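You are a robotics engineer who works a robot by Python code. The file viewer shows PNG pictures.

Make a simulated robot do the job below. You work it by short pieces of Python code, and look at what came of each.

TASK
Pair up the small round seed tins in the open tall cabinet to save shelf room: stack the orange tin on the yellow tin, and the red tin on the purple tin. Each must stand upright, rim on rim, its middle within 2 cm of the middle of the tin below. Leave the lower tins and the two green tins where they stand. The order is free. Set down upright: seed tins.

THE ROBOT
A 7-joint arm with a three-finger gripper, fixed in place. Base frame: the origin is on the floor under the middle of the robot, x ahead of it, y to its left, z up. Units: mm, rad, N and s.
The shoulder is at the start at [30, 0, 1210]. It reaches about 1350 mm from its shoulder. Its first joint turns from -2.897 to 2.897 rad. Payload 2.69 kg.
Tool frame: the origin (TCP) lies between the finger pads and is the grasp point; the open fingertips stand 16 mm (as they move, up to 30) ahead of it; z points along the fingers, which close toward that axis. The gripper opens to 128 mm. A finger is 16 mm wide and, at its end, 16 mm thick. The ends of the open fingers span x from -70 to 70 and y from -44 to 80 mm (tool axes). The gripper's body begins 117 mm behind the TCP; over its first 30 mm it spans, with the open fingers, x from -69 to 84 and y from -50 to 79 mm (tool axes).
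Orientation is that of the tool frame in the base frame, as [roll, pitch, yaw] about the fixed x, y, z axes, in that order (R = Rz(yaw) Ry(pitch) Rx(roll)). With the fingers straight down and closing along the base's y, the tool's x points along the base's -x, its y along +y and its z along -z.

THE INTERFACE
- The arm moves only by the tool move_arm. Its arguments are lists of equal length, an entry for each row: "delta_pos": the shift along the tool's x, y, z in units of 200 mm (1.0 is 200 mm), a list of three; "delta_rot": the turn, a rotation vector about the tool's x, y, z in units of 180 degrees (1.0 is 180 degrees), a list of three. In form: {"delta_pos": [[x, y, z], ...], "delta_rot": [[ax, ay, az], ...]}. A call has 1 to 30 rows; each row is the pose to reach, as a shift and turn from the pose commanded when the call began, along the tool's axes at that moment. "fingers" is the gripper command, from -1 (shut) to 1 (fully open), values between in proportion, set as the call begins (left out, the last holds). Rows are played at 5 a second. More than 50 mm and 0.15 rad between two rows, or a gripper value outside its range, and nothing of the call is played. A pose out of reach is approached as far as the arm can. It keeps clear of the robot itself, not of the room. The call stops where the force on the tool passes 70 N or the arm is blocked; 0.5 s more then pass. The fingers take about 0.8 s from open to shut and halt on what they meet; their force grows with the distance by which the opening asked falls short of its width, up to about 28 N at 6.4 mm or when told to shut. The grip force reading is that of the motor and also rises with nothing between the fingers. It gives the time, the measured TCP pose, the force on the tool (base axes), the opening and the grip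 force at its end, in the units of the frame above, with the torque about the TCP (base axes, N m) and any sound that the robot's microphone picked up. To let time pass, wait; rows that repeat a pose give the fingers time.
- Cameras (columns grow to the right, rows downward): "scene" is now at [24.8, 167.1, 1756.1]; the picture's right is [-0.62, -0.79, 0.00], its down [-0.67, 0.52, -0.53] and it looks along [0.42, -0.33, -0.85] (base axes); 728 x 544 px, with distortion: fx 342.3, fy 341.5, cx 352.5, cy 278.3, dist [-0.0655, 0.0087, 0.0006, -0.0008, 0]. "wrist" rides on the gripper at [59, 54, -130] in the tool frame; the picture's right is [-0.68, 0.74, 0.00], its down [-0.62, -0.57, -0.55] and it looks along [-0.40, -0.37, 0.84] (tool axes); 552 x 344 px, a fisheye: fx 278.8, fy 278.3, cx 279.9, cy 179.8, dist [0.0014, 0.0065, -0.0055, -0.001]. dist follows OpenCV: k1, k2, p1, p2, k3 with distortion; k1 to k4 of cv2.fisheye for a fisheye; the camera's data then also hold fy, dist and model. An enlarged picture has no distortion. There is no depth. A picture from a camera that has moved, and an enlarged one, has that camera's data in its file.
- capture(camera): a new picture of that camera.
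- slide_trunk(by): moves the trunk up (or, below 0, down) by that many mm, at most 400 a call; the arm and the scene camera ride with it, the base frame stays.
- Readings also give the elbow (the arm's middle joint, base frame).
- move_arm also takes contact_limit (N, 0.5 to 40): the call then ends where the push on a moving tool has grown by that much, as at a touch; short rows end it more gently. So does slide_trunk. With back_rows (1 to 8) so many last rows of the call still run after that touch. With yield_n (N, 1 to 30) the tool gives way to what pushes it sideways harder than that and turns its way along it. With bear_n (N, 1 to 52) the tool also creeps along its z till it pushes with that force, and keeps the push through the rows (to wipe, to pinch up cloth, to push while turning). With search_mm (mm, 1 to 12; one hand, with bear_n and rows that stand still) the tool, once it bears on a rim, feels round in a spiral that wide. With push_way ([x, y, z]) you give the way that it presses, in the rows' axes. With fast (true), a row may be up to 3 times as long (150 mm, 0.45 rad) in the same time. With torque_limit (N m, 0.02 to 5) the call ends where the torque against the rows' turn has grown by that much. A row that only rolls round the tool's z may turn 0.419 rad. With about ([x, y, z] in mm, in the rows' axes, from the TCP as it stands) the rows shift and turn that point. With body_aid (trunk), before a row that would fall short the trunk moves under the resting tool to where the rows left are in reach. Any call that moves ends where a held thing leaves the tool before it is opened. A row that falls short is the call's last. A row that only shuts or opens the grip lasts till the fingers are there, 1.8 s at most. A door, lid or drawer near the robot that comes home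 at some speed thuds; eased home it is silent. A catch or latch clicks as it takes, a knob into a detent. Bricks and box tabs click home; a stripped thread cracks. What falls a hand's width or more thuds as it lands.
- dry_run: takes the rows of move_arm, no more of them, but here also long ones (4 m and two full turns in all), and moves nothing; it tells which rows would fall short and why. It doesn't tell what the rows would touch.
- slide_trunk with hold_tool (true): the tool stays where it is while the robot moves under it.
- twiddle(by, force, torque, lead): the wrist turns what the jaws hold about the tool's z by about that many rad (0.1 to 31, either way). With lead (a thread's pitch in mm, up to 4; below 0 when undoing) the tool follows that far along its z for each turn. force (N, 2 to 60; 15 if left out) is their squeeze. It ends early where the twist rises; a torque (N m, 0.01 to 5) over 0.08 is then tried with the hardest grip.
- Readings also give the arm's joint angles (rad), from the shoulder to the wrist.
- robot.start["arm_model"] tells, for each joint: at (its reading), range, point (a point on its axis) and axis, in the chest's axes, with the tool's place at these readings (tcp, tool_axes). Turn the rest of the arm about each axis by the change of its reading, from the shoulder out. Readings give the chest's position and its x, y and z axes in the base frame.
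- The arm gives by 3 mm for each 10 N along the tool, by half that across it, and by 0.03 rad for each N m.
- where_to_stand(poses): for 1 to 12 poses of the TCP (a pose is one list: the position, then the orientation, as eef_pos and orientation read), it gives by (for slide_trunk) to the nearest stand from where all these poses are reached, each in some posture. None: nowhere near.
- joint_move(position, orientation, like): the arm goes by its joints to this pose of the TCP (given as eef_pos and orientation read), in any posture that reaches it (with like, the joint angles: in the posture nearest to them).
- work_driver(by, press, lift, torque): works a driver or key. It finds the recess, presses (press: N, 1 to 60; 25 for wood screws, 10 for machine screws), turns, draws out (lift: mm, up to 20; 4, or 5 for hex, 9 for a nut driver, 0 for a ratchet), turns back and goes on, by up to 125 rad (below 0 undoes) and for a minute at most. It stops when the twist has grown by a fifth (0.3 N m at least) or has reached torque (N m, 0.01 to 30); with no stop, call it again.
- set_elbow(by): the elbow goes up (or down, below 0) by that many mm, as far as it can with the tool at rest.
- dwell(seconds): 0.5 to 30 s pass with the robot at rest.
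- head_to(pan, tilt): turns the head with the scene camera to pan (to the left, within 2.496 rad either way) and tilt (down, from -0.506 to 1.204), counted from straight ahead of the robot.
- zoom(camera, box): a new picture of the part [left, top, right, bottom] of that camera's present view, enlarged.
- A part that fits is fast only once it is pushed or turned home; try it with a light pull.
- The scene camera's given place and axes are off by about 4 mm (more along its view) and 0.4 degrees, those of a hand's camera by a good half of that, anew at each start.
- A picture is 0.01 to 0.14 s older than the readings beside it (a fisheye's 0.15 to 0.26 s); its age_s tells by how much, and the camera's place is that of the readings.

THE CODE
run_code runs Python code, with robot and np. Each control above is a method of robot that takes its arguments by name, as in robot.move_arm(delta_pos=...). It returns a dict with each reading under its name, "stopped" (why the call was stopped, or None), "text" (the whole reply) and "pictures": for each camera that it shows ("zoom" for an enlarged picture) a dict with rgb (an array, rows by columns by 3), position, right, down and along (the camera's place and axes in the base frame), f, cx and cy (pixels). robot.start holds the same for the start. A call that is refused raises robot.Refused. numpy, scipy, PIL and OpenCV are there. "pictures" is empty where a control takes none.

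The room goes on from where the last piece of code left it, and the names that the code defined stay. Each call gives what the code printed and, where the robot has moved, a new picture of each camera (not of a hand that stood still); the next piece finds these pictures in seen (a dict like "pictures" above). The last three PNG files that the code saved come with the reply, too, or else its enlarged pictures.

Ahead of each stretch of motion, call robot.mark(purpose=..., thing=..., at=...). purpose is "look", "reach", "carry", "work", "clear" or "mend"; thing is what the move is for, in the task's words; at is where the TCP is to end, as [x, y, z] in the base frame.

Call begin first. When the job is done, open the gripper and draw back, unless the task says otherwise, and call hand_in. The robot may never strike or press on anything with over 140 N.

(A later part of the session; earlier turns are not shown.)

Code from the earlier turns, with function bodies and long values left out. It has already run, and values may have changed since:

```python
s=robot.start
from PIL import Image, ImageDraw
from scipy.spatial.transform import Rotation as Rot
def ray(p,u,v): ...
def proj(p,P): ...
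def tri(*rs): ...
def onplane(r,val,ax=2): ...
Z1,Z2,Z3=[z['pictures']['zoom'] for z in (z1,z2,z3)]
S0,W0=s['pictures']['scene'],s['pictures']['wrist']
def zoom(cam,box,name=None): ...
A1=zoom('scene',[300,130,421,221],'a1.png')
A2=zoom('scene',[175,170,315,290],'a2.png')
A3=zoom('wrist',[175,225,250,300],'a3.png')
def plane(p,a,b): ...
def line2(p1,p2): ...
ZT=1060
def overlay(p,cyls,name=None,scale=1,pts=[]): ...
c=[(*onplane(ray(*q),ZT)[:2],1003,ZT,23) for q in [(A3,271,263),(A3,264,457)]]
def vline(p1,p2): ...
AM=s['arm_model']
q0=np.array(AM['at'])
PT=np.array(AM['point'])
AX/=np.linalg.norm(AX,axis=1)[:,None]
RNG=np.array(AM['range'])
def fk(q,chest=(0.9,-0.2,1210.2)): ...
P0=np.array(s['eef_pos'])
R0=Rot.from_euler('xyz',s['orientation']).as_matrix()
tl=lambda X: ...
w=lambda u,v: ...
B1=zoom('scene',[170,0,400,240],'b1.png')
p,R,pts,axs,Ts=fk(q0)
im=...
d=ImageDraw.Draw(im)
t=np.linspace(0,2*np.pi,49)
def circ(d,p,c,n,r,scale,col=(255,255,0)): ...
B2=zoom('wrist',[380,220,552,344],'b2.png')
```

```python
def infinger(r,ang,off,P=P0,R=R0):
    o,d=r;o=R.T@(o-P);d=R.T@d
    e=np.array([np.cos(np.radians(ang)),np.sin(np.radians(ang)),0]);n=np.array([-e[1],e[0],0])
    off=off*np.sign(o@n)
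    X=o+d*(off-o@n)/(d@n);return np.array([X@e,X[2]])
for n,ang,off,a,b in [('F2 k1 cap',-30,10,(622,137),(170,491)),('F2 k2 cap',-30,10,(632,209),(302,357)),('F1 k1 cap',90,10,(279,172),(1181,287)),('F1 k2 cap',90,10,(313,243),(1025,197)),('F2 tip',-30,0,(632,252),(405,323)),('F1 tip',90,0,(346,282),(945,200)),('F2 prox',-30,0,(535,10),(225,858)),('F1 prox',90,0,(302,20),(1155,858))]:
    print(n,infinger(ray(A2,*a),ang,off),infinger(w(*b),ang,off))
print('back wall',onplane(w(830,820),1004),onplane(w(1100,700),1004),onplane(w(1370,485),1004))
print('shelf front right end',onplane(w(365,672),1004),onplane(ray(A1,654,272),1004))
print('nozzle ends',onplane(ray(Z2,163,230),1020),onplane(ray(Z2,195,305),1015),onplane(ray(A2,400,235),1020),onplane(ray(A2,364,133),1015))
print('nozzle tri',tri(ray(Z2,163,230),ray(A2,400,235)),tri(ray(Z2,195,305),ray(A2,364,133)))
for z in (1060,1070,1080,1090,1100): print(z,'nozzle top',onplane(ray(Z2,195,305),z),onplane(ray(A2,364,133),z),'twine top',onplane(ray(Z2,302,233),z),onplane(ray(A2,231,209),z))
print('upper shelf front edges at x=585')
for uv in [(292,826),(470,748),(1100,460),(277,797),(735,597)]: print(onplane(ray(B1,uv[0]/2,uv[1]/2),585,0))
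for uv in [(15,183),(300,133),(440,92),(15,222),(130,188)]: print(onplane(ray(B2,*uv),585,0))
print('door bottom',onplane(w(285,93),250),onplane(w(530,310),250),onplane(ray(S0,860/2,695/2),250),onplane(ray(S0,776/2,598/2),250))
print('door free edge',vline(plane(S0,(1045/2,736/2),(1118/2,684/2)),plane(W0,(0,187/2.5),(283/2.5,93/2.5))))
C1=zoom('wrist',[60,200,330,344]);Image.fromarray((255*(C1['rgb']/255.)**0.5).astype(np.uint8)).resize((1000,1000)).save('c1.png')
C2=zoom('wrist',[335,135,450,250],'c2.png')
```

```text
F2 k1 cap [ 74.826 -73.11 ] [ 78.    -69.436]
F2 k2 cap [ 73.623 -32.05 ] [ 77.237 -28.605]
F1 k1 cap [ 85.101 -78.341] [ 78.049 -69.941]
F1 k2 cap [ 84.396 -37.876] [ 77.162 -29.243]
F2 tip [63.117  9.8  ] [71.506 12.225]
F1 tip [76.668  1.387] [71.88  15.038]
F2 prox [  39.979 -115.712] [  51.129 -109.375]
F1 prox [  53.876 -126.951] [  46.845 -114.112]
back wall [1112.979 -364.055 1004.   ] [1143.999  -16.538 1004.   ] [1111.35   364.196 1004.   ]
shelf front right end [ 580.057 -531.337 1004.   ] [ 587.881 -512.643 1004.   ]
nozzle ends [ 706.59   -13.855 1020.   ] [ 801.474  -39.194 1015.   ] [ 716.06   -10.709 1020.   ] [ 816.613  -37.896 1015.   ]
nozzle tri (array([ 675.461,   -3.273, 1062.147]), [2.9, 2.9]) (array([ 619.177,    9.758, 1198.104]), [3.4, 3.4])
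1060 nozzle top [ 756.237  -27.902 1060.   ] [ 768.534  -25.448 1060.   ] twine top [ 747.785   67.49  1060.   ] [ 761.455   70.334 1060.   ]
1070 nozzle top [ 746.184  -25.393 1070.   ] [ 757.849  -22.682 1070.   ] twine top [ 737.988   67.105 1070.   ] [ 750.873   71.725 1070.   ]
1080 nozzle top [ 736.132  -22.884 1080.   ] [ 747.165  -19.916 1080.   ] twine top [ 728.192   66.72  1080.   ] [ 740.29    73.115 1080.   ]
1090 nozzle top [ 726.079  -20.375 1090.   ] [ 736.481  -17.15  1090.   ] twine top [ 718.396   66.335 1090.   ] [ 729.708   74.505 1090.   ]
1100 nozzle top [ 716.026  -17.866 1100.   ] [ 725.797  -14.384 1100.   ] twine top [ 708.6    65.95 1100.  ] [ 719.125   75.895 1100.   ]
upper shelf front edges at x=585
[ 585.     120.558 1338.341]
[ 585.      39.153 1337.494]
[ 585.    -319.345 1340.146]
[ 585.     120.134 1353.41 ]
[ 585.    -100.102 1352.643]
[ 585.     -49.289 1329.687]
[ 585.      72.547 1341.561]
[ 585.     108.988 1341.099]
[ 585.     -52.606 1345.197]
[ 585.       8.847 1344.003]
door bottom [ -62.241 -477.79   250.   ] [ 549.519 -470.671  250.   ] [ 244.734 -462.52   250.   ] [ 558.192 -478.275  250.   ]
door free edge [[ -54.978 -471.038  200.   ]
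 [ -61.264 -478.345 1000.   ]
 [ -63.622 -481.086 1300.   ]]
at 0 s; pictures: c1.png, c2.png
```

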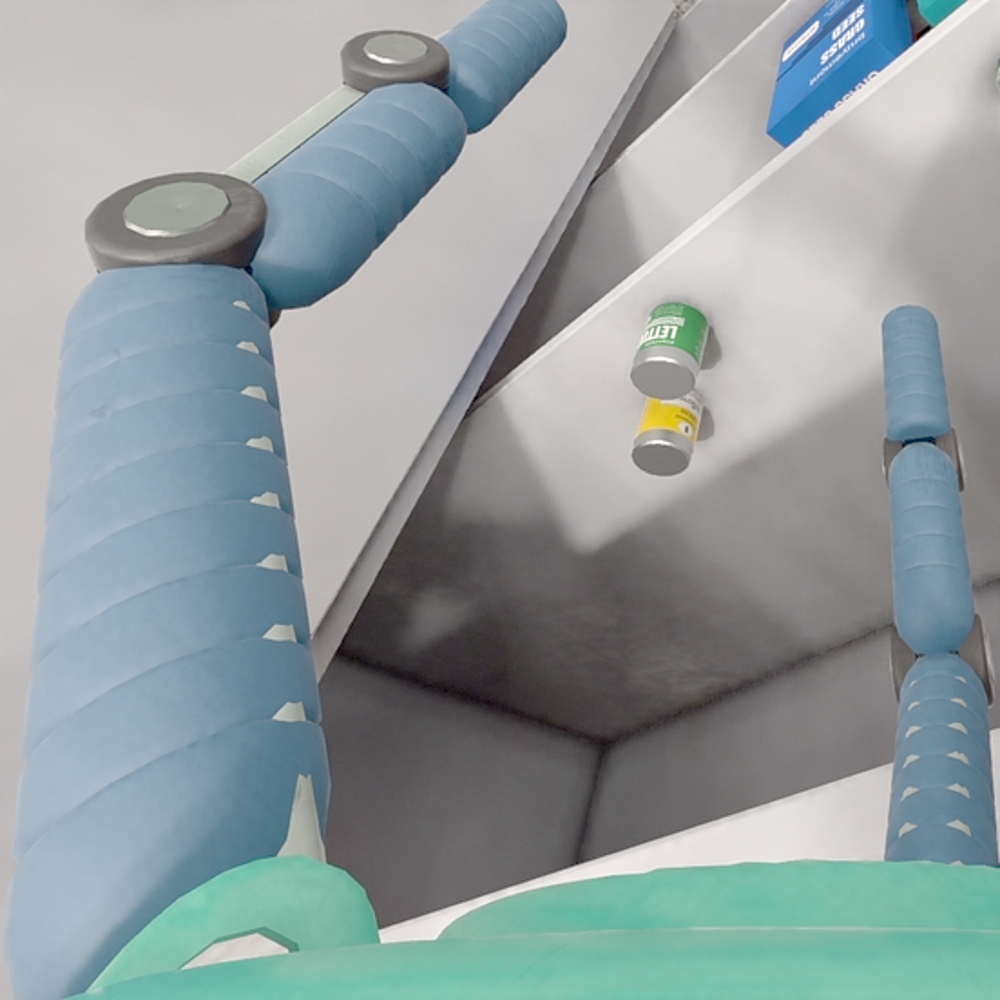

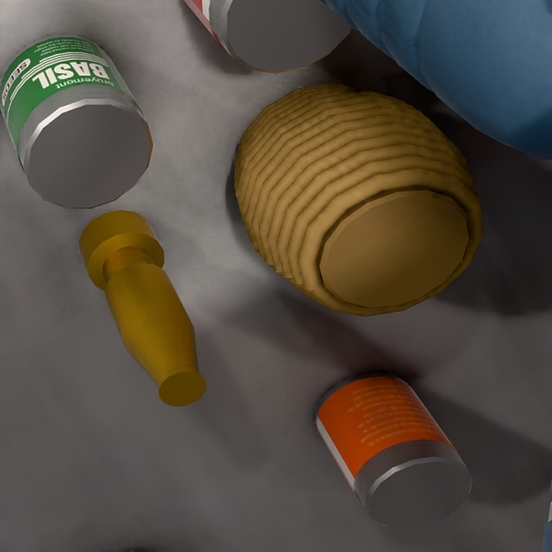

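```python
from scipy.optimize import least_squares
def Rtool(yaw,pit):
    y,a=np.radians(yaw),np.radians(pit)
    z=np.array([np.cos(a)*np.cos(y),np.cos(a)*np.sin(y),-np.sin(a)]);x=np.array([-np.sin(y),np.cos(y),0]);return np.stack([x,np.cross(z,x),z],1)
def ik(P,R,q3,cz,qi=None):
    qi=np.array([0,-0.8,q3,1.8,0,-0.5,1.57]) if qi is None else np.array(qi)
    def f(v):
        q=np.insert(v,2,q3);p,r,*_=fk(q,(0.9,-0.2,cz+1.2));return np.r_[(p-P)/300,Rot.from_matrix(r@R.T).as_rotvec()]
    so=least_squares(f,np.delete(qi,2));q=np.insert(so.x,2,q3)
    return q,bool(so.cost<1e-8 and np.all(q>RNG[:,0]) and np.all(q<RNG[:,1]))
SH=1004.
OBJ=dict(red=[640,86,23,1059],basil=[640,6,23,1059],twine=[730,68,43,1084],nozzle=[722,-17,16,1100],orange=[885,19,23,1059],purple=[913,-137,23,1059],lettuce=[634,-319,23,1059],yellow=[694,-395,23,1059])
BOX=dict(ldoor=([558,125,200],[580,760,2100]),rdoor=([-65,-500,200],[560,-468,2100]),shelf=([585,-500,985],[1130,760,SH]),upper=([585,-500,1330],[1130,760,1350]),rwall=([560,-520,200],[1130,-490,2100]),stuff=([600,-500,1350],[1130,760,2100]))
def handpts(r):
    # spheres (x,y,z,radius) in the tool frame for a finger radius r
    L=75.;rb=30.;zb=-69.5-np.sqrt(L*L-48**2);zk=zb+np.sqrt(L*L-(r+6-rb)**2);out=[]
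    for ang in (90,-30,210):
        e=np.array([np.cos(np.radians(ang)),np.sin(np.radians(ang)),0]);n=np.array([-e[1],e[0],0]);Z=np.array([0,0,1.])
        for z in np.linspace(zk,zk+77.5,20): out.append([*(e*r+Z*z),8.3])
        for k in np.linspace(0,1,12): out.append([*(e*(rb+k*(r+4-rb))+Z*(zb+k*(zk-zb))),10])
        for rr,z,rad in ((r+6,zk,7.5),(r+5,zk+40.5,6)):
            for sg in (-8,8):
                for a in np.linspace(0,2*np.pi,10,endpoint=False): out.append([*(e*(rr+rad*np.cos(a))+n*sg+Z*(z+rad*np.sin(a))),2])
    for z in np.linspace(-122,-180,6):
        for a in np.linspace(0,2*np.pi,36,endpoint=False): out.append([46*np.cos(a),46*np.sin(a),z,5])
    out+=[[62,57,-138,27],[-48,30,-150,27],[0,0,-205,40],[0,0,-240,42]]
    return np.array(out),zk+85.5
def clear(P,R,r,q=None,cz=None,skip=(),held=None):
    H,_=handpts(r);X=H[:,:3]@R.T+P;rad=H[:,3]
    if held is not None:
        c=P+R@GP;a=np.linspace(0,2*np.pi,24,endpoint=False)
        for z in (-held+2,-held+25,53-held):
            X=np.r_[X,c+np.stack([21*np.cos(a),21*np.sin(a),z+0*a],1)];rad=np.r_[rad,2+0*a]
    if q is not None:
        _,_,pts,axs,_=fk(q,(0.9,-0.2,cz+1.2));ks=np.arange(0,480,15.)
        X=np.r_[X,pts[5]-np.outer(ks,axs[4])];rad=np.r_[rad,np.interp(ks,[0,60,90,200,260,480],[52,52,45,47,60,85])]
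    out={}
    for n,(x,y,rr,top) in OBJ.items():
        if n in skip: continue
        dr=np.hypot(X[:,0]-x,X[:,1]-y)-rr;dz=X[:,2]-top
        out[n]=np.min(np.hypot(np.maximum(dr,0),np.maximum(dz,0))+np.minimum(np.maximum(dr,dz),0)-rad)
    for n,(lo,hi) in BOX.items():
        if n in skip: continue
        dd=np.maximum(np.array(lo)-X,X-np.array(hi));out[n]=np.min(np.linalg.norm(np.maximum(dd,0),axis=1)+np.minimum(dd.max(1),0)-rad)
    return out
def show(c,lim=45): return {k:round(float(v),1) for k,v in sorted(c.items(),key=lambda kv:kv[1]) if v<lim}
print([ (r,handpts(r)[1]) for r in (72,43,36,24)])
GP=np.array([0,-17.9,14.])
for pit in (20,25):
  for yaw in (15,20,25,30):
    for h in (38,44):
        R=Rtool(yaw,pit);P=np.array([640,86,SH+h])-R@GP
        print(pit,yaw,h,show(clear(P,R,42)))
for nm,xy,z,yaw,pit in [('red',(640,86),SH+42,20,22),('prered',(570,60),SH+42+70,20,22),('purple',(913,-137),SH+55+42+12,-10,22),('orange',(885,19),SH+42+20,48,22),('yellow',(694,-395),SH+55+42,-30,22)]:
    R=Rtool(yaw,pit);P=np.array([*xy,z])-R@GP
    for cz in (1210,1060):
        for q3 in (0.69,1.1,1.55):
            q,ok=ik(P,R,q3,cz);print(nm,cz,q,ok,fk(q,(0,0,cz))[2][3],show(clear(P,R,36,q,cz,skip=('red','orange'))))
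```

```text
[(72, np.float64(16.0)), (43, np.float64(30.925310451972578)), (36, np.float64(32.40565793862275)), (24, np.float64(33.37188186310436))]
20 15 38 {'basil': 3.0, 'ldoor': 3.6, 'red': 5.1, 'twine': 18.1, 'shelf': 23.6}
20 15 44 {'basil': 3.0, 'ldoor': 3.6, 'red': 5.1, 'twine': 21.1, 'shelf': 29.6}
20 20 38 {'basil': 0.3, 'red': 5.1, 'ldoor': 10.0, 'twine': 19.6, 'shelf': 23.6}
20 20 44 {'basil': 0.3, 'red': 5.1, 'ldoor': 10.0, 'twine': 20.4, 'shelf': 29.6}
20 25 38 {'basil': -1.3, 'red': 5.1, 'ldoor': 12.3, 'twine': 17.5, 'shelf': 23.6}
20 25 44 {'basil': -1.3, 'red': 5.1, 'ldoor': 12.3, 'twine': 17.5, 'shelf': 29.6}
20 30 38 {'basil': -2.2, 'red': 5.1, 'ldoor': 13.0, 'twine': 14.7, 'shelf': 23.6}
20 30 44 {'basil': -2.2, 'red': 5.1, 'ldoor': 13.0, 'twine': 14.7, 'shelf': 29.6}
25 15 38 {'basil': 2.9, 'ldoor': 3.1, 'red': 5.1, 'twine': 13.8, 'shelf': 23.0}
25 15 44 {'basil': 2.9, 'ldoor': 3.1, 'red': 5.1, 'twine': 16.7, 'shelf': 29.0}
25 20 38 {'basil': 0.3, 'red': 5.1, 'ldoor': 9.4, 'twine': 15.6, 'shelf': 23.0}
25 20 44 {'basil': 0.3, 'red': 5.1, 'ldoor': 9.4, 'twine': 18.4, 'shelf': 29.0}
25 25 38 {'basil': -1.1, 'red': 5.1, 'ldoor': 12.9, 'twine': 17.8, 'shelf': 23.0}
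25 25 44 {'basil': -1.1, 'red': 5.1, 'ldoor': 12.9, 'twine': 18.0, 'shelf': 29.0}
25 30 38 {'basil': -1.8, 'red': 5.1, 'ldoor': 13.3, 'twine': 15.2, 'shelf': 23.0}
25 30 44 {'basil': -1.0, 'red': 5.1, 'ldoor': 13.3, 'twine': 15.2, 'shelf': 29.0}
red 1210 [ 0.013  0.028  0.69   2.241 -0.397 -1.017  1.646] True [ 252.839   -2.968 1663.781] {'basil': 5.6, 'ldoor': 13.9, 'twine': 18.0, 'shelf': 29.7}
red 1210 [ 0.013 -0.309  1.1    2.003 -0.446 -0.867  1.73 ] True [ 173.756   -1.921 1634.644] {'basil': 5.6, 'ldoor': 13.9, 'twine': 18.0, 'shelf': 29.7}
red 1210 [ 0.013 -0.749  1.55   1.757 -0.566 -0.66   1.895] True [  71.72    -0.57  1571.624] {'basil': 5.6, 'ldoor': 13.9, 'twine': 18.0, 'shelf': 29.7}
red 1060 [ 0.013 -0.364  0.69   2.21  -0.581 -0.641  1.914] True [  62.955   -0.454 1564.507] {'basil': 5.6, 'ldoor': 13.9, 'twine': 18.0, 'shelf': 29.7}
red 1060 [ 0.013 -0.692  1.1    1.969 -0.731 -0.515  2.093] True [   4.628    0.317 1507.619] {'basil': 5.6, 'ldoor': 13.9, 'twine': 18.0, 'shelf': 29.7}
red 1060 [ 0.013 -1.117  1.55   1.717 -1.115 -0.375  2.516] True [ -61.139    1.185 1412.42 ] {'basil': 5.6, 'ldoor': 13.9, 'twine': 18.0, 'shelf': 29.7}
prered 1210 [ 0.106 -0.262  0.69   2.384 -0.548 -0.897  1.754] True [ 113.507   -8.897 1708.555] {'ldoor': 24.1}
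prered 1210 [ 0.106 -0.646  1.1    2.159 -0.655 -0.733  1.909] True [  25.594    0.45  1658.316] {'ldoor': 24.1}
prered 1210 [ 0.106 -1.174  1.55   1.948 -0.943 -0.528  2.261] True [ -80.531   11.731 1556.625] {'ldoor': 24.1}
prered 1060 [ 0.106 -0.657  0.69   2.28  -0.957 -0.522  2.278] True [ -83.737   12.071 1552.468] {'ldoor': 24.1}
prered 1060 [ 0.106 -1.005  1.1    2.046 -1.254 -0.443  2.612] True [-130.933   17.084 1478.088] {'ldoor': 24.1}
prered 1060 [ 0.106 -1.465  1.55   1.809  1.35   0.431  0.061] True [-174.814   21.737 1360.091] {'ldoor': 24.1}
purple 1210 [ 0.145  0.185  0.69   1.637  0.052 -0.558  1.538] True [ 317.914  -42.095 1623.391] {'upper': -41.8, 'stuff': -22.6, 'purple': 42.6}
purple 1210 [ 0.145 -0.046  1.1    1.344  0.064 -0.444  1.524] True [ 276.66   -36.066 1582.585] {'upper': -31.6, 'stuff': -9.0, 'purple': 42.6}
purple 1210 [ 0.145 -0.289  1.55   0.971  0.099 -0.279  1.486] True [ 225.627  -28.608 1515.599] {'upper': -15.0, 'stuff': 9.9, 'purple': 42.6}
purple 1060 [ 0.145 -0.016  0.69   1.576  0.094 -0.296  1.492] True [ 230.546  -29.327 1523.152] {'upper': -16.9, 'stuff': 8.1, 'purple': 42.6}
purple 1060 [ 0.145 -0.239  1.1    1.275  0.15  -0.184  1.435] True [ 201.45   -25.075 1473.475] {'upper': -5.1, 'stuff': 19.9, 'purple': 42.6}
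purple 1060 [ 0.145 -0.466  1.55   0.887 -2.115  0.032  3.697] False [ 169.329  -20.371 1395.663] {'upper': 12.2, 'stuff': 34.3, 'purple': 42.6}
orange 1210 [ 0.258  0.352  0.69   1.45  -1.437 -0.983  2.275] True [ 373.782  -90.709 1569.322] {'upper': -52.6, 'stuff': -39.6, 'nozzle': 38.2}
orange 1210 [ 0.258  0.145  1.1    1.134 -1.513 -0.972  2.409] True [ 334.996  -80.476 1528.481] {'upper': -39.5, 'stuff': -18.6, 'nozzle': 38.2}
orange 1210 [ 0.258 -0.049  1.55   0.71  -1.627 -0.972  2.612] True [ 285.899  -67.523 1459.804] {'upper': -12.3, 'stuff': 12.6, 'nozzle': 38.2}
orange 1060 [ 0.258  0.156  0.69   1.417 -1.592 -0.97   2.55 ] True [ 299.681  -71.159 1481.631] {'upper': -21.2, 'stuff': 3.4, 'nozzle': 38.2}
orange 1060 [ 0.258 -0.046  1.1    1.097 -1.669 -0.976  2.686] True [ 270.827  -63.546 1432.727] {'upper': -1.4, 'stuff': 23.5, 'nozzle': 38.2}
orange 1060 [ 0.258 -0.231  1.55   0.663 -1.779 -1.002  2.886] True [ 237.851  -54.847 1353.704] {'upper': 28.7, 'nozzle': 38.2}
yellow 1210 [ 0.544  0.051  0.69   1.926 -0.029 -0.712  1.585] True [ 229.578 -120.771 1658.512] {'yellow': 30.9}
yellow 1210 [ 0.544 -0.221  1.1    1.66  -0.034 -0.585  1.592] True [ 184.477  -93.484 1620.343] {'yellow': 30.9}
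yellow 1210 [ 0.544 -0.542  1.55   1.35  -0.048 -0.404  1.608] True [ 128.384  -59.546 1555.366] {'yellow': 30.9}
yellow 1060 [ 0.544 -0.204  0.69   1.865 -0.049 -0.397  1.609] True [ 126.56   -58.443 1552.815] {'yellow': 30.9}
yellow 1060 [ 0.544 -0.466  1.1    1.594 -0.07  -0.274  1.631] True [  94.725  -39.182 1501.903] {'yellow': 30.9}
yellow 1060 [ 0.544 -0.77   1.55   1.272  2.95   0.099 -1.388] False [  59.199  -17.682 1422.42 ] {'yellow': 30.9}
at 0 s; pictures: none, as the robot has not moved
```

```python
for pit in (6,10,14):
  for nm,xy,z,yaw in [('red',(640,86),SH+38,15),('prered',(540,55),SH+38+40,15),('purple',(913,-137),SH+55+38+15,-10),('orange',(885,19),SH+38+25,48),('yellow',(694,-395),SH+55+38,-28)]:
    R=Rtool(yaw,pit);P=np.array([*xy,z])-R@GP
    for cz in (1060,):
        for q3 in (0.69,1.3):
            q,ok=ik(P,R,q3,cz);print(pit,nm,q,ok,fk(q,(0,0,cz))[2][3].round(),show(clear(P,R,42,q,cz,skip=('red','orange'))))
def rows_from(Pc,Rc,poses):
    return dict(delta_pos=[(Rc.T@(P-Pc)/200).tolist() for P,R in poses],delta_rot=[(Rot.from_matrix(Rc.T@R).as_rotvec()/np.pi).tolist() for P,R in poses])
from scipy.spatial.transform import Slerp
R1=Rtool(15,10);P1=np.array([520,45,1130.])
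sl=Slerp([0,1],Rot.from_matrix([R0,R1]))
poses=[(P0+(P1-P0)*k,sl(k).as_matrix()) for k in np.linspace(0,1,17)[1:]]
print(robot.dry_run(**rows_from(P0,R0,poses)))
```

```text
6 red [-0.033 -0.202  0.69   2.307 -0.252 -1.129  1.656] True [ 144.    4. 1553.] {'basil': 3.3, 'ldoor': 4.4, 'twine': 22.3, 'shelf': 23.5}
6 red [-0.033 -0.757  1.3    1.966 -0.303 -0.855  1.749] True [  22.   -0. 1473.] {'basil': 3.3, 'ldoor': 4.4, 'twine': 22.3, 'shelf': 23.5}
6 prered [ 0.087 -0.506  0.69   2.493 -0.407 -1.033  1.75 ] True [  -9.    3. 1564.] {'ldoor': 29.4}
6 prered [ 0.087 -1.196  1.3    2.186 -0.565 -0.689  1.988] True [-152.   16. 1431.] {'ldoor': 29.4}
6 purple [ 0.144  0.045  0.69   1.68   0.045 -0.74   1.541] True [ 258.  -33. 1510.] {'upper': 34.6, 'nozzle': 36.4, 'purple': 42.7}
6 purple [ 0.144 -0.306  1.3    1.236  0.058 -0.556  1.525] True [ 201.  -25. 1436.] {'nozzle': 36.4, 'purple': 42.7}
6 orange [ 0.29   0.234  0.69   1.474 -1.306 -1.197  2.288] True [ 328.  -89. 1459.] {'upper': 6.6, 'stuff': 29.3, 'nozzle': 30.1, 'shelf': 44.3}
6 orange [ 0.29  -0.071  1.3    0.988 -1.38  -1.156  2.478] True [ 275.  -73. 1385.] {'nozzle': 30.1, 'shelf': 44.3}
6 yellow [ 0.566 -0.109  0.69   1.964 -0.101 -0.872  1.628] True [ 164.  -85. 1540.] {'lettuce': 26.5, 'yellow': 28.6}
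6 yellow [ 0.566 -0.532  1.3    1.569 -0.125 -0.665  1.661] True [ 101.  -45. 1465.] {'lettuce': 26.5, 'yellow': 28.6}
10 red [-0.036 -0.254  0.69   2.294 -0.265 -0.997  1.678] True [ 118.    3. 1558.] {'basil': 3.3, 'ldoor': 4.3, 'twine': 22.6, 'shelf': 25.1}
10 red [-0.036 -0.801  1.3    1.951 -0.337 -0.728  1.787] True [   3.   -1. 1473.] {'basil': 3.3, 'ldoor': 4.3, 'twine': 22.6, 'shelf': 25.1}
10 prered [ 0.081 -0.567  0.69   2.472 -0.441 -0.889  1.798] True [ -40.    6. 1561.] {'ldoor': 29.6}
10 prered [ 0.081 -1.238  1.3    2.161 -0.662 -0.569  2.09 ] True [-168.   16. 1423.] {'ldoor': 29.6}
10 purple [ 0.144  0.024  0.69   1.661  0.051 -0.63   1.535] True [ 249.  -32. 1515.] {'upper': 24.2, 'purple': 42.1, 'nozzle': 44.8}
10 purple [ 0.144 -0.323  1.3    1.214  0.069 -0.446  1.513] True [ 194.  -24. 1439.] {'purple': 42.1, 'nozzle': 44.8}
10 orange [ 0.284  0.21   0.69   1.464 -1.368 -1.134  2.343] True [ 319.  -85. 1466.] {'upper': 2.3, 'stuff': 25.0, 'nozzle': 30.9}
10 orange [ 0.284 -0.092  1.3    0.976 -1.454 -1.105  2.541] True [ 268.  -70. 1391.] {'nozzle': 30.9, 'upper': 41.8}
10 yellow [ 0.565 -0.139  0.69   1.947 -0.111 -0.755  1.638] True [ 152.  -77. 1544.] {'yellow': 28.0, 'lettuce': 31.3}
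10 yellow [ 0.565 -0.557  1.3    1.549 -0.145 -0.551  1.681] True [  93.  -40. 1467.] {'yellow': 28.0, 'lettuce': 31.3}
14 red [-0.04  -0.299  0.69   2.276 -0.284 -0.866  1.703] True [  95.    3. 1561.] {'basil': 3.2, 'ldoor': 4.0, 'twine': 22.9, 'shelf': 24.5}
14 red [-0.04  -0.837  1.3    1.93  -0.384 -0.606  1.837] True [ -11.   -2. 1471.] {'basil': 3.2, 'ldoor': 4.0, 'twine': 22.9, 'shelf': 24.5}
14 prered [ 0.074 -0.617  0.69   2.447 -0.487 -0.752  1.856] True [ -64.    7. 1557.] {'ldoor': 29.8}
14 prered [ 0.074 -1.265  1.3    2.131 -0.796 -0.463  2.227] True [-178.   15. 1417.] {'ldoor': 29.8}
14 purple [ 0.144  0.006  0.69   1.638  0.059 -0.519  1.527] True [ 241.  -31. 1518.] {'upper': 12.1, 'stuff': 36.6, 'purple': 41.6}
14 purple [ 0.144 -0.335  1.3    1.186  0.089 -0.337  1.494] True [ 190.  -23. 1441.] {'upper': 34.3, 'purple': 41.6}
14 orange [ 0.277  0.189  0.69   1.451 -1.435 -1.074  2.405] True [ 312.  -80. 1472.] {'upper': -3.6, 'stuff': 19.4, 'nozzle': 32.4}
14 orange [ 0.277 -0.111  1.3    0.96  -1.535 -1.059  2.61 ] True [ 263.  -66. 1395.] {'nozzle': 32.4, 'upper': 33.4}
14 yellow [ 0.565 -0.164  0.69   1.924 -0.124 -0.639  1.652] True [ 142.  -71. 1548.] {'yellow': 27.4, 'lettuce': 35.9}
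14 yellow [ 0.565 -0.575  1.3    1.523 -0.175 -0.438  1.711] True [  86.  -36. 1468.] {'yellow': 27.4, 'lettuce': 35.9}
{'stopped': None, 'text': 'every row is in reach', 'every row is in reach': '', 'pictures': {}}
at 0 s; pictures: scene, wrist
```

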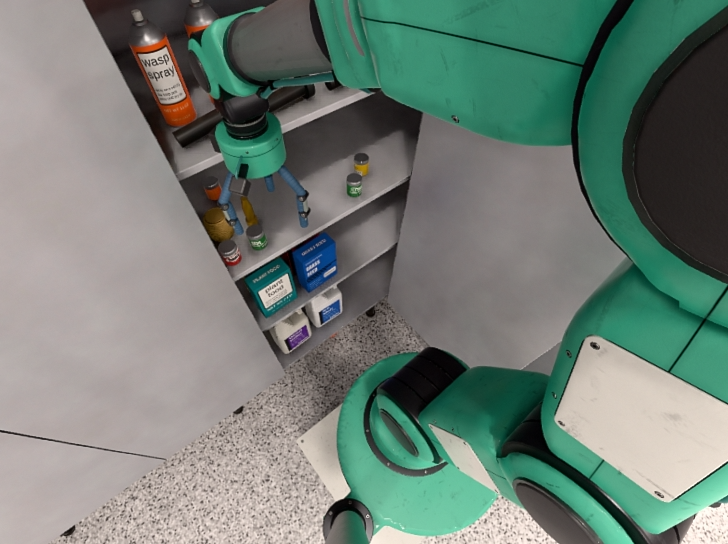

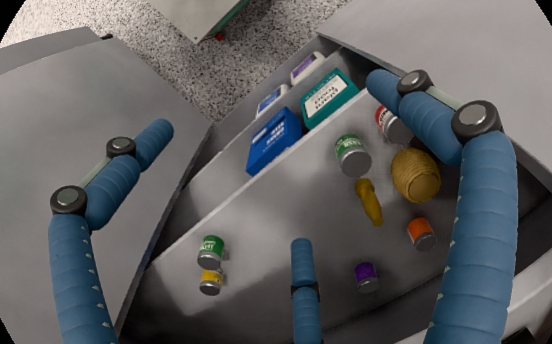

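```python
robot.mark(purpose='reach',thing='red tin',at=[627,82,1062])
r=robot.slide_trunk(by=-150)
print(r['text'])
```

```text
clock: 2.5
eef_pos: [483.5, 0.4, 1110.2]
orientation: [-3.141, 0.003, -3.141]
force: [-1.0, 0.1, -0.5]
moment: [-0.01, 0.05, -0.01]
gripper_width: 128.0
finger_force: 0.1
joint angles: [-0.003, -0.485, 0.696, 1.798, 0.0, 1.129, 0.003]
elbow: [6.2, 2.2, 1565.1]
trunk travel left (down, up): [-7.0, 343.0]
chest position: [-0.3, -0.5, 1061.4]
chest axes: [[1.0, -0.0004, -0.0002], [0.0004, 1.0, 0.0], [0.0002, 0.0, 1.0]]
head pan, tilt: [-0.665, 1.012]
at 2 s; pictures: scene, wrist
```

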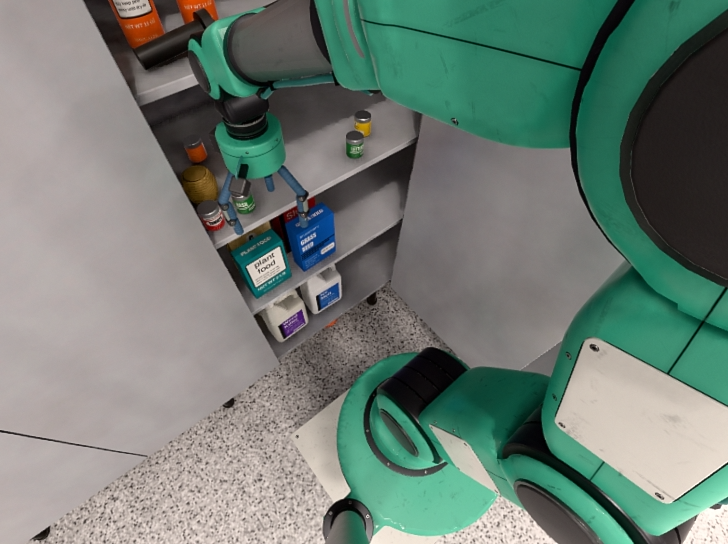

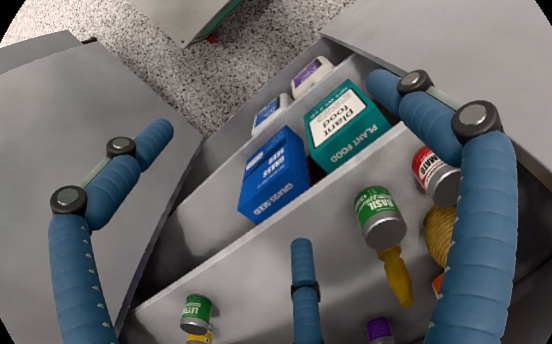

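```python
S1,W1=seen['scene'],seen['wrist']
D1=zoom('wrist',[340,135,480,344],'d1.png')
D2=zoom('scene',[120,70,300,250],'d2.png')
D3=zoom('wrist',[440,130,552,344])
overlay(D1,[],'d1.png',2);overlay(D2,[],'d2.png',2);overlay(D3,[],'d3.png',1)
print(D1['position'],D2['position'])
```

```text
[ 424.7   54.6 1240.4] [  25.   167.1 1607.6]
at 2 s; pictures: d1.png, d2.png, d3.png
```

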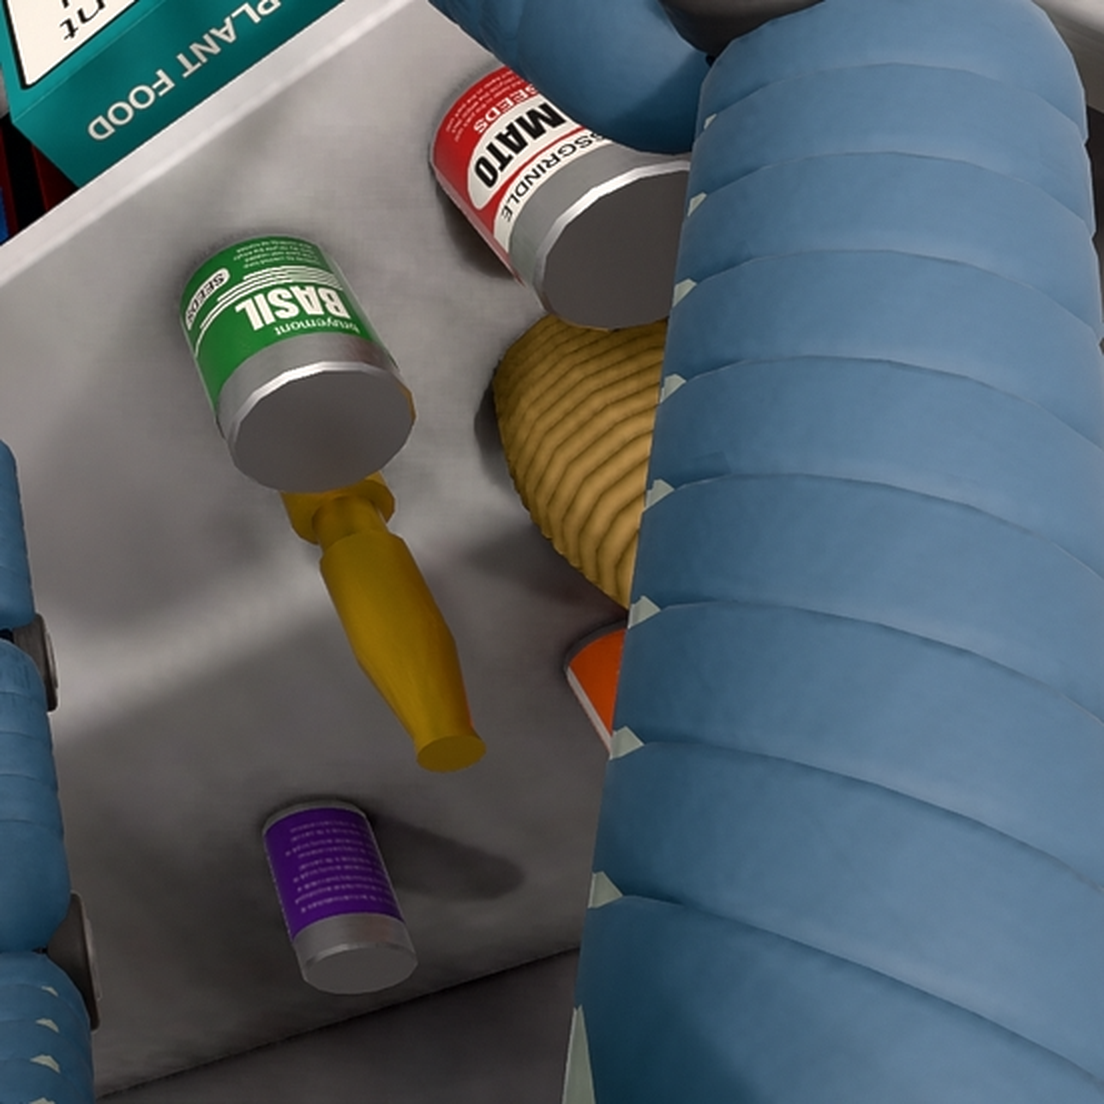

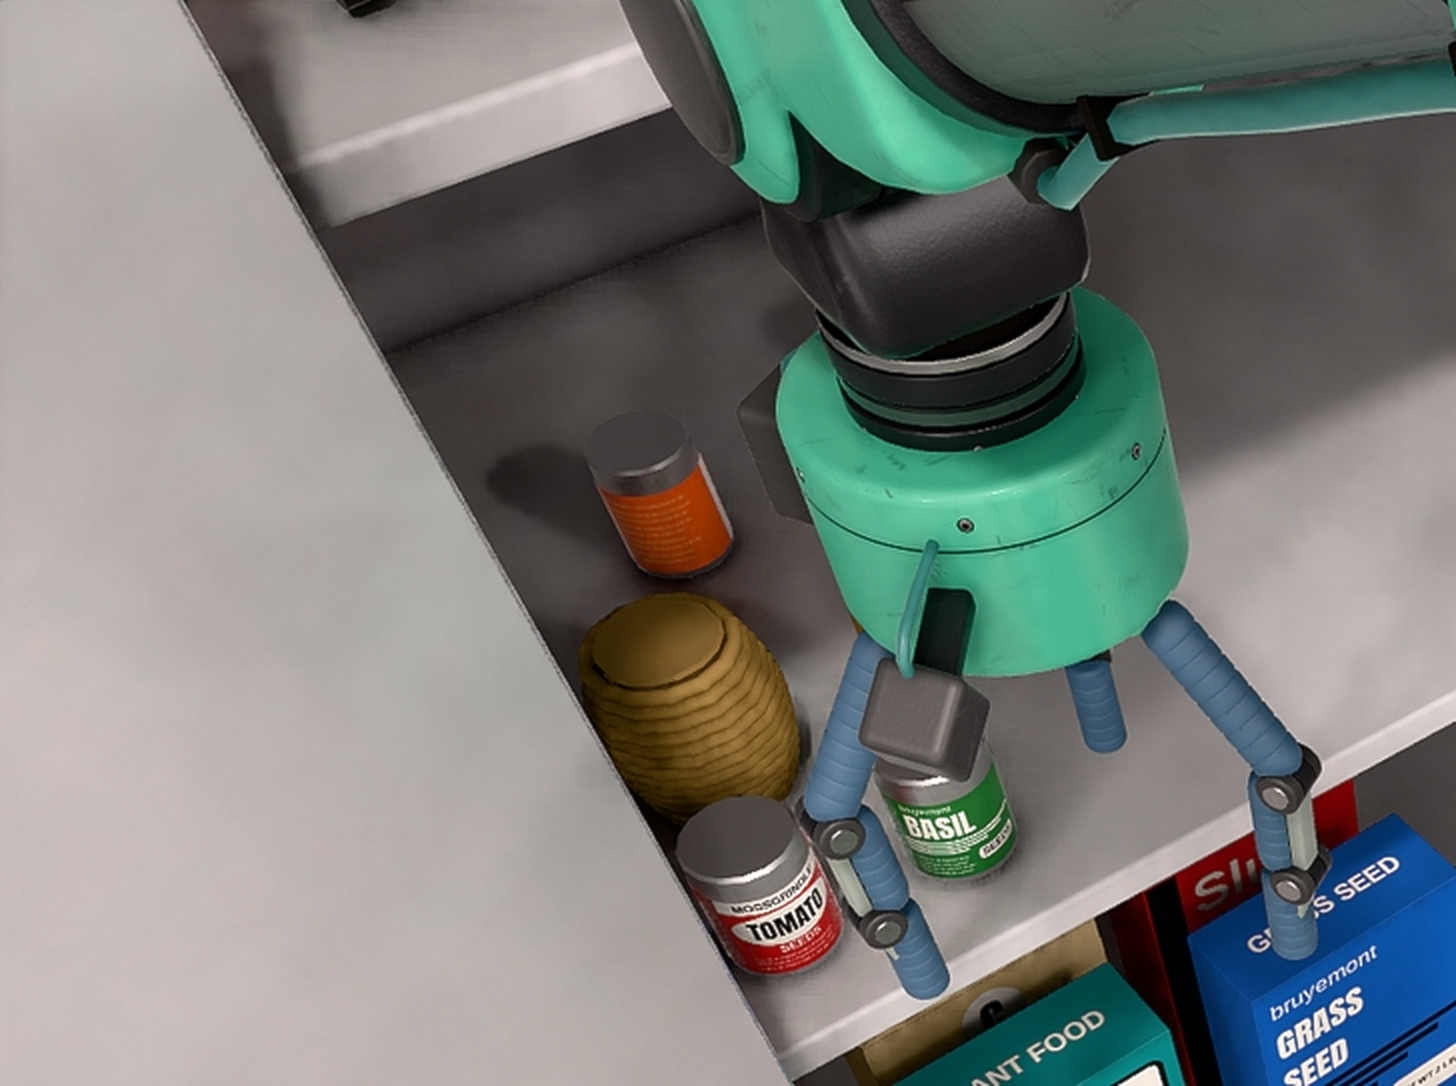

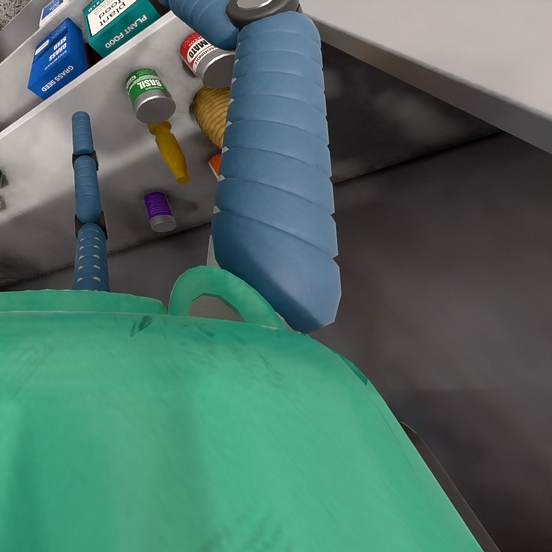

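```python
h2=lambda p,u,v,k=2:ray(p,(u+.5)/k-.5,(v+.5)/k-.5)
print('basil',tri(h2(D1,321,430),h2(Z2,295,376)))
print('purple',tri(h2(D1,359,970),h2(Z2,365,895)))
print('nozzle',tri(h2(D1,451,753),ray(C2,183,389)))
print('red',tri(h2(D1,632,248),h2(Z2,502,232)))
print('red sc',tri(h2(D2,738,838),ray(A2,288,348)))
print('orange sc',tri(h2(D2,639,443),ray(A2,209,57)))
print('twine sc',tri(h2(D2,659,637),ray(A2,231,209)))
print('upper bottom',line2(plane(D2,(325/2,228/2),(670/2,108/2)),plane(B1,(292/2,826/2),(1100/2,460/2))))
print('upper top',line2(plane(D2,(300/2,172/2),(635/2,54/2)),plane(B1,(277/2,797/2),(735/2,597/2))))
print('shelf top',line2(plane(D2,(785/2,1055/2),(1450/2,708/2)),plane(A2,(320,487),(727,267))))
print('door outer',vline(plane(D2,(185/2,0),(795/2,1085/2)),plane(D3,(310,12),(550,122))))
print('door inner',onplane(ray(D3,550,148),126,1),onplane(ray(D3,330,40),126,1))
def smooth(k): 
    k=np.clip(k,0,1);return k*k*(3-2*k)
def cur(r): return np.array(r['eef_pos']),Rot.from_euler('xyz',r['orientation']).as_matrix()
def check(poses,Pc,Rc,q,rf,cz=1061,skip=(),held=None,lim=40,q3=None):
    q=np.array(q);pp,rp=Pc,Rc
    for i,(P,R) in enumerate(poses):
        q,ok=ik(P,R,q[2] if q3 is None else q3,cz,q)
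        print(i,P.round(),'%.0f %.3f'%(np.linalg.norm(P-pp),Rot.from_matrix(rp.T@R).magnitude()),q.round(2),ok,show(clear(P,R,rf,q,cz,skip,held),lim));pp,rp=P,R
Pc,Rc=cur(r)
P1=np.array([535,56,1105.])
poses=[];N=20
for k in np.linspace(0,1,N+1)[1:]:
    e=0.5*k+0.5*smooth(k);ey=smooth((k-0.62)/0.38)
    R=Rtool(15*ey,90-80*e)@Rot.from_euler('z',-np.pi/2*(1-e)).as_matrix()
    P=Pc+(P1-Pc)*np.array([smooth((k-.2)/.8),ey,e])
    poses.append((P,R))
check(poses,Pc,Rc,r['joint angles'],43)
print(robot.dry_run(**rows_from(Pc,Rc,poses))['text'])
```

```text
basil (array([ 653.43 ,    1.028, 1036.216]), [0.6, 0.6])
purple (array([ 938.545, -148.145, 1042.777]), [0.8, 0.8])
nozzle (array([ 735.984,  -23.591, 1080.732]), [0.8, 0.8])
red (array([ 659.025,   86.855, 1028.161]), [0.4, 0.4])
red sc (array([ 663.52 ,   89.699, 1036.225]), [0.2, 0.2])
orange sc (array([ 914.032,   17.788, 1044.031]), [0.4, 0.4])
twine sc (array([ 756.939,   70.184, 1064.163]), [0.7, 0.7])
upper bottom [[ 602.832  100.    1325.122]
 [ 612.669 -200.    1319.013]
 [ 622.507 -500.    1312.904]]
upper top [[ 607.845  100.    1336.924]
 [ 593.516 -200.    1346.176]
 [ 579.187 -500.    1355.427]]
shelf top [[ 615.023  100.     966.286]
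 [ 569.522 -200.    1010.976]
 [ 524.02  -500.    1055.666]]
door outer [[ 487.14   132.399  200.   ]
 [ 545.201  126.414 1000.   ]
 [ 566.974  124.169 1300.   ]]
door inner [ 575.264  126.    1194.743] [ 573.374  126.    1123.92 ]
0 [ 484.    0. 1110.] 0 0.059 [-0.   -0.51  0.7   1.82 -0.    1.09  0.05] True {}
1 [ 484.    0. 1110.] 0 0.074 [-0.   -0.54  0.7   1.85 -0.    1.04  0.1 ] True {}
2 [ 484.    0. 1110.] 0 0.087 [-0.   -0.57  0.7   1.88 -0.    0.98  0.17] True {}
3 [ 484.    0. 1109.] 0 0.098 [-0.   -0.6   0.7   1.92 -0.    0.92  0.24] True {}
4 [ 484.    0. 1109.] 1 0.107 [-0.   -0.64  0.7   1.96 -0.    0.84  0.32] True {}
5 [ 486.    0. 1109.] 2 0.115 [-0.   -0.67  0.7   2.   -0.    0.76  0.41] True {}
6 [ 488.    0. 1109.] 3 0.122 [-0.   -0.71  0.7   2.04 -0.    0.67  0.5 ] True {}
7 [ 492.    0. 1108.] 3 0.126 [-0.   -0.74  0.7   2.09 -0.    0.57  0.59] True {}
8 [ 495.    0. 1108.] 4 0.129 [-0.   -0.77  0.7   2.13 -0.    0.47  0.69] True {}
9 [ 500.    0. 1108.] 4 0.131 [-0.   -0.79  0.7   2.18 -0.    0.35  0.79] True {}
10 [ 504.    0. 1107.] 5 0.131 [-0.   -0.8   0.7   2.23 -0.01  0.23  0.89] True {}
11 [ 509.    0. 1107.] 5 0.129 [-0.   -0.81  0.7   2.27 -0.02  0.11  1.  ] True {}
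12 [ 514.    1. 1107.] 5 0.124 [-0.   -0.8   0.7   2.31 -0.12 -0.02  1.2 ] True {}
13 [ 519.    7. 1106.] 7 0.114 [ 0.   -0.79  0.7   2.35 -0.18 -0.15  1.33] True {}
14 [ 523.   15. 1106.] 10 0.108 [ 0.01 -0.76  0.7   2.38 -0.25 -0.29  1.46] True {}
15 [ 527.   26. 1106.] 11 0.104 [ 0.02 -0.73  0.7   2.4  -0.32 -0.43  1.57] True {}
16 [ 530.   37. 1106.] 11 0.098 [ 0.04 -0.69  0.7   2.42 -0.37 -0.56  1.66] True {}
17 [ 533.   46. 1105.] 10 0.089 [ 0.05 -0.64  0.7   2.44 -0.41 -0.69  1.72] True {'ldoor': 36.4}
18 [ 534.   53. 1105.] 7 0.076 [ 0.06 -0.6   0.7   2.45 -0.43 -0.79  1.77] True {'ldoor': 27.5}
19 [ 535.   56. 1105.] 3 0.060 [ 0.06 -0.57  0.7   2.46 -0.42 -0.88  1.79] True {'ldoor': 23.3}
every row is in reach
at 2 s; pictures: scene, wrist
```

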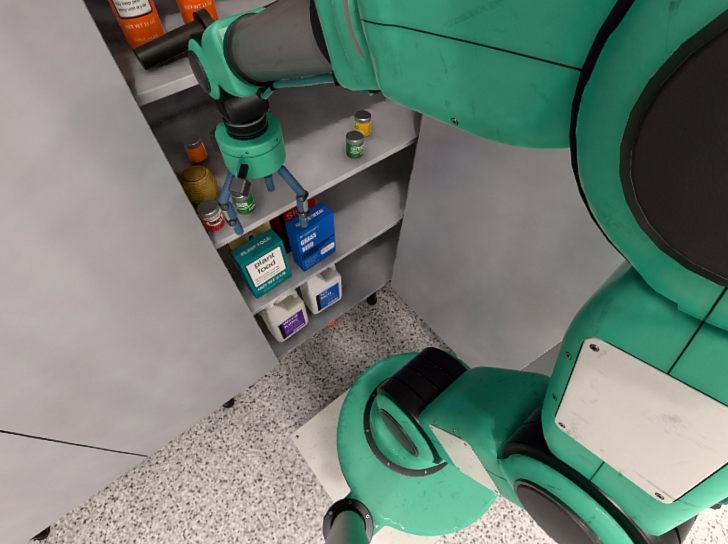

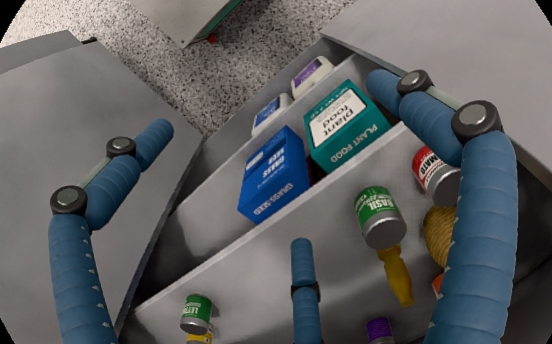

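```python
P1=np.array([540,56,1095.])
poses=[];N=20
for k in np.linspace(0,1,N+1)[1:]:
    e=0.5*k+0.5*smooth(k);ey=smooth((k-0.65)/0.35)
    R=Rtool(15*ey,90-80*e)@Rot.from_euler('z',-np.pi/2*(1-e)).as_matrix()
    P=Pc+(P1-Pc)*np.array([smooth((k-.2)/.8),ey,e])
    poses.append((P,R))
CMD=[Pc,Rc]
def go(poses,**kw):
    global r
    r=robot.move_arm(**rows_from(*CMD,poses),**kw)
    if r['stopped'] is None: CMD[:]=poses[-1]
    else: CMD[:]=cur(r)
    P,R=cur(r);print(r['text']);print('stopped',r['stopped'],'err',P-poses[-1][0],np.degrees(Rot.from_matrix(R@poses[-1][1].T).as_rotvec()))
    return r
fg=lambda wd:2*wd/128-1
robot.mark(purpose='reach',thing='red tin',at=[640,83,1045])
go(poses,fingers=fg(70))
```

```text
clock: 7.0
eef_pos: [538.6, 57.7, 1096.1]
orientation: [1.753, -0.002, 1.835]
force: [0.6, 0.6, -0.5]
moment: [0.02, -0.01, 0.01]
gripper_width: 69.6
finger_force: 0.0
joint angles: [0.059, -0.857, 1.023, 2.278, -0.482, -0.744, 1.88]
elbow: [-88.4, 6.3, 1508.2]
joints allow a turn about the tool's z of: [1.222, -5.236]
trunk travel left (down, up): [-7.0, 343.0]
chest position: [-0.4, -0.5, 1061.3]
chest axes: [[1.0, -0.0004, -0.0001], [0.0004, 1.0, 0.0], [0.0001, 0.0, 1.0]]
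head pan, tilt: [-0.667, 1.012]
stopped None err [-1.4  1.7  1.1] [-0.004  0.454  0.138]
at 7 s; pictures: scene, wrist
```

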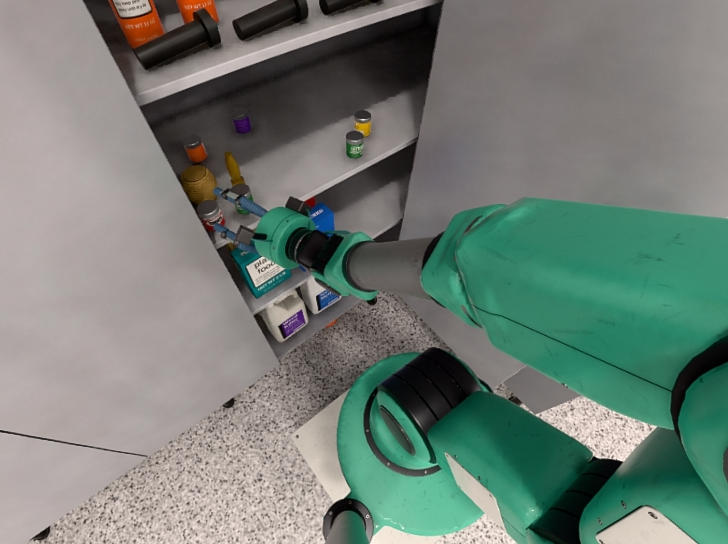

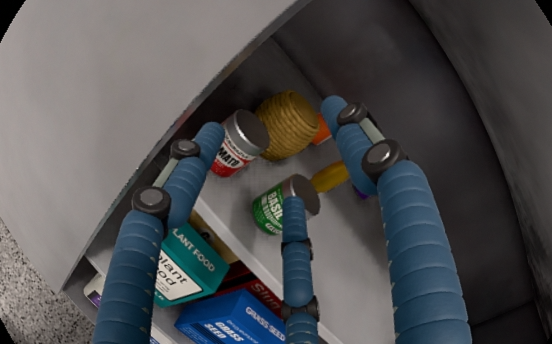

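```python
S2,W2=seen['scene'],seen['wrist'];r2=r
E1=zoom('wrist',[185,80,345,240]);overlay(E1,[],'e1.png',2)
E2=zoom('scene',[160,100,330,250]);overlay(E2,[],'e2.png',2)
E3=zoom('scene',[300,0,460,190]);overlay(E3,[],'e3.png',2)
print(E1['position'])
```

```text
[ 409.7   83.3 1171.6]
at 7 s; pictures: e1.png, e2.png, e3.png
```

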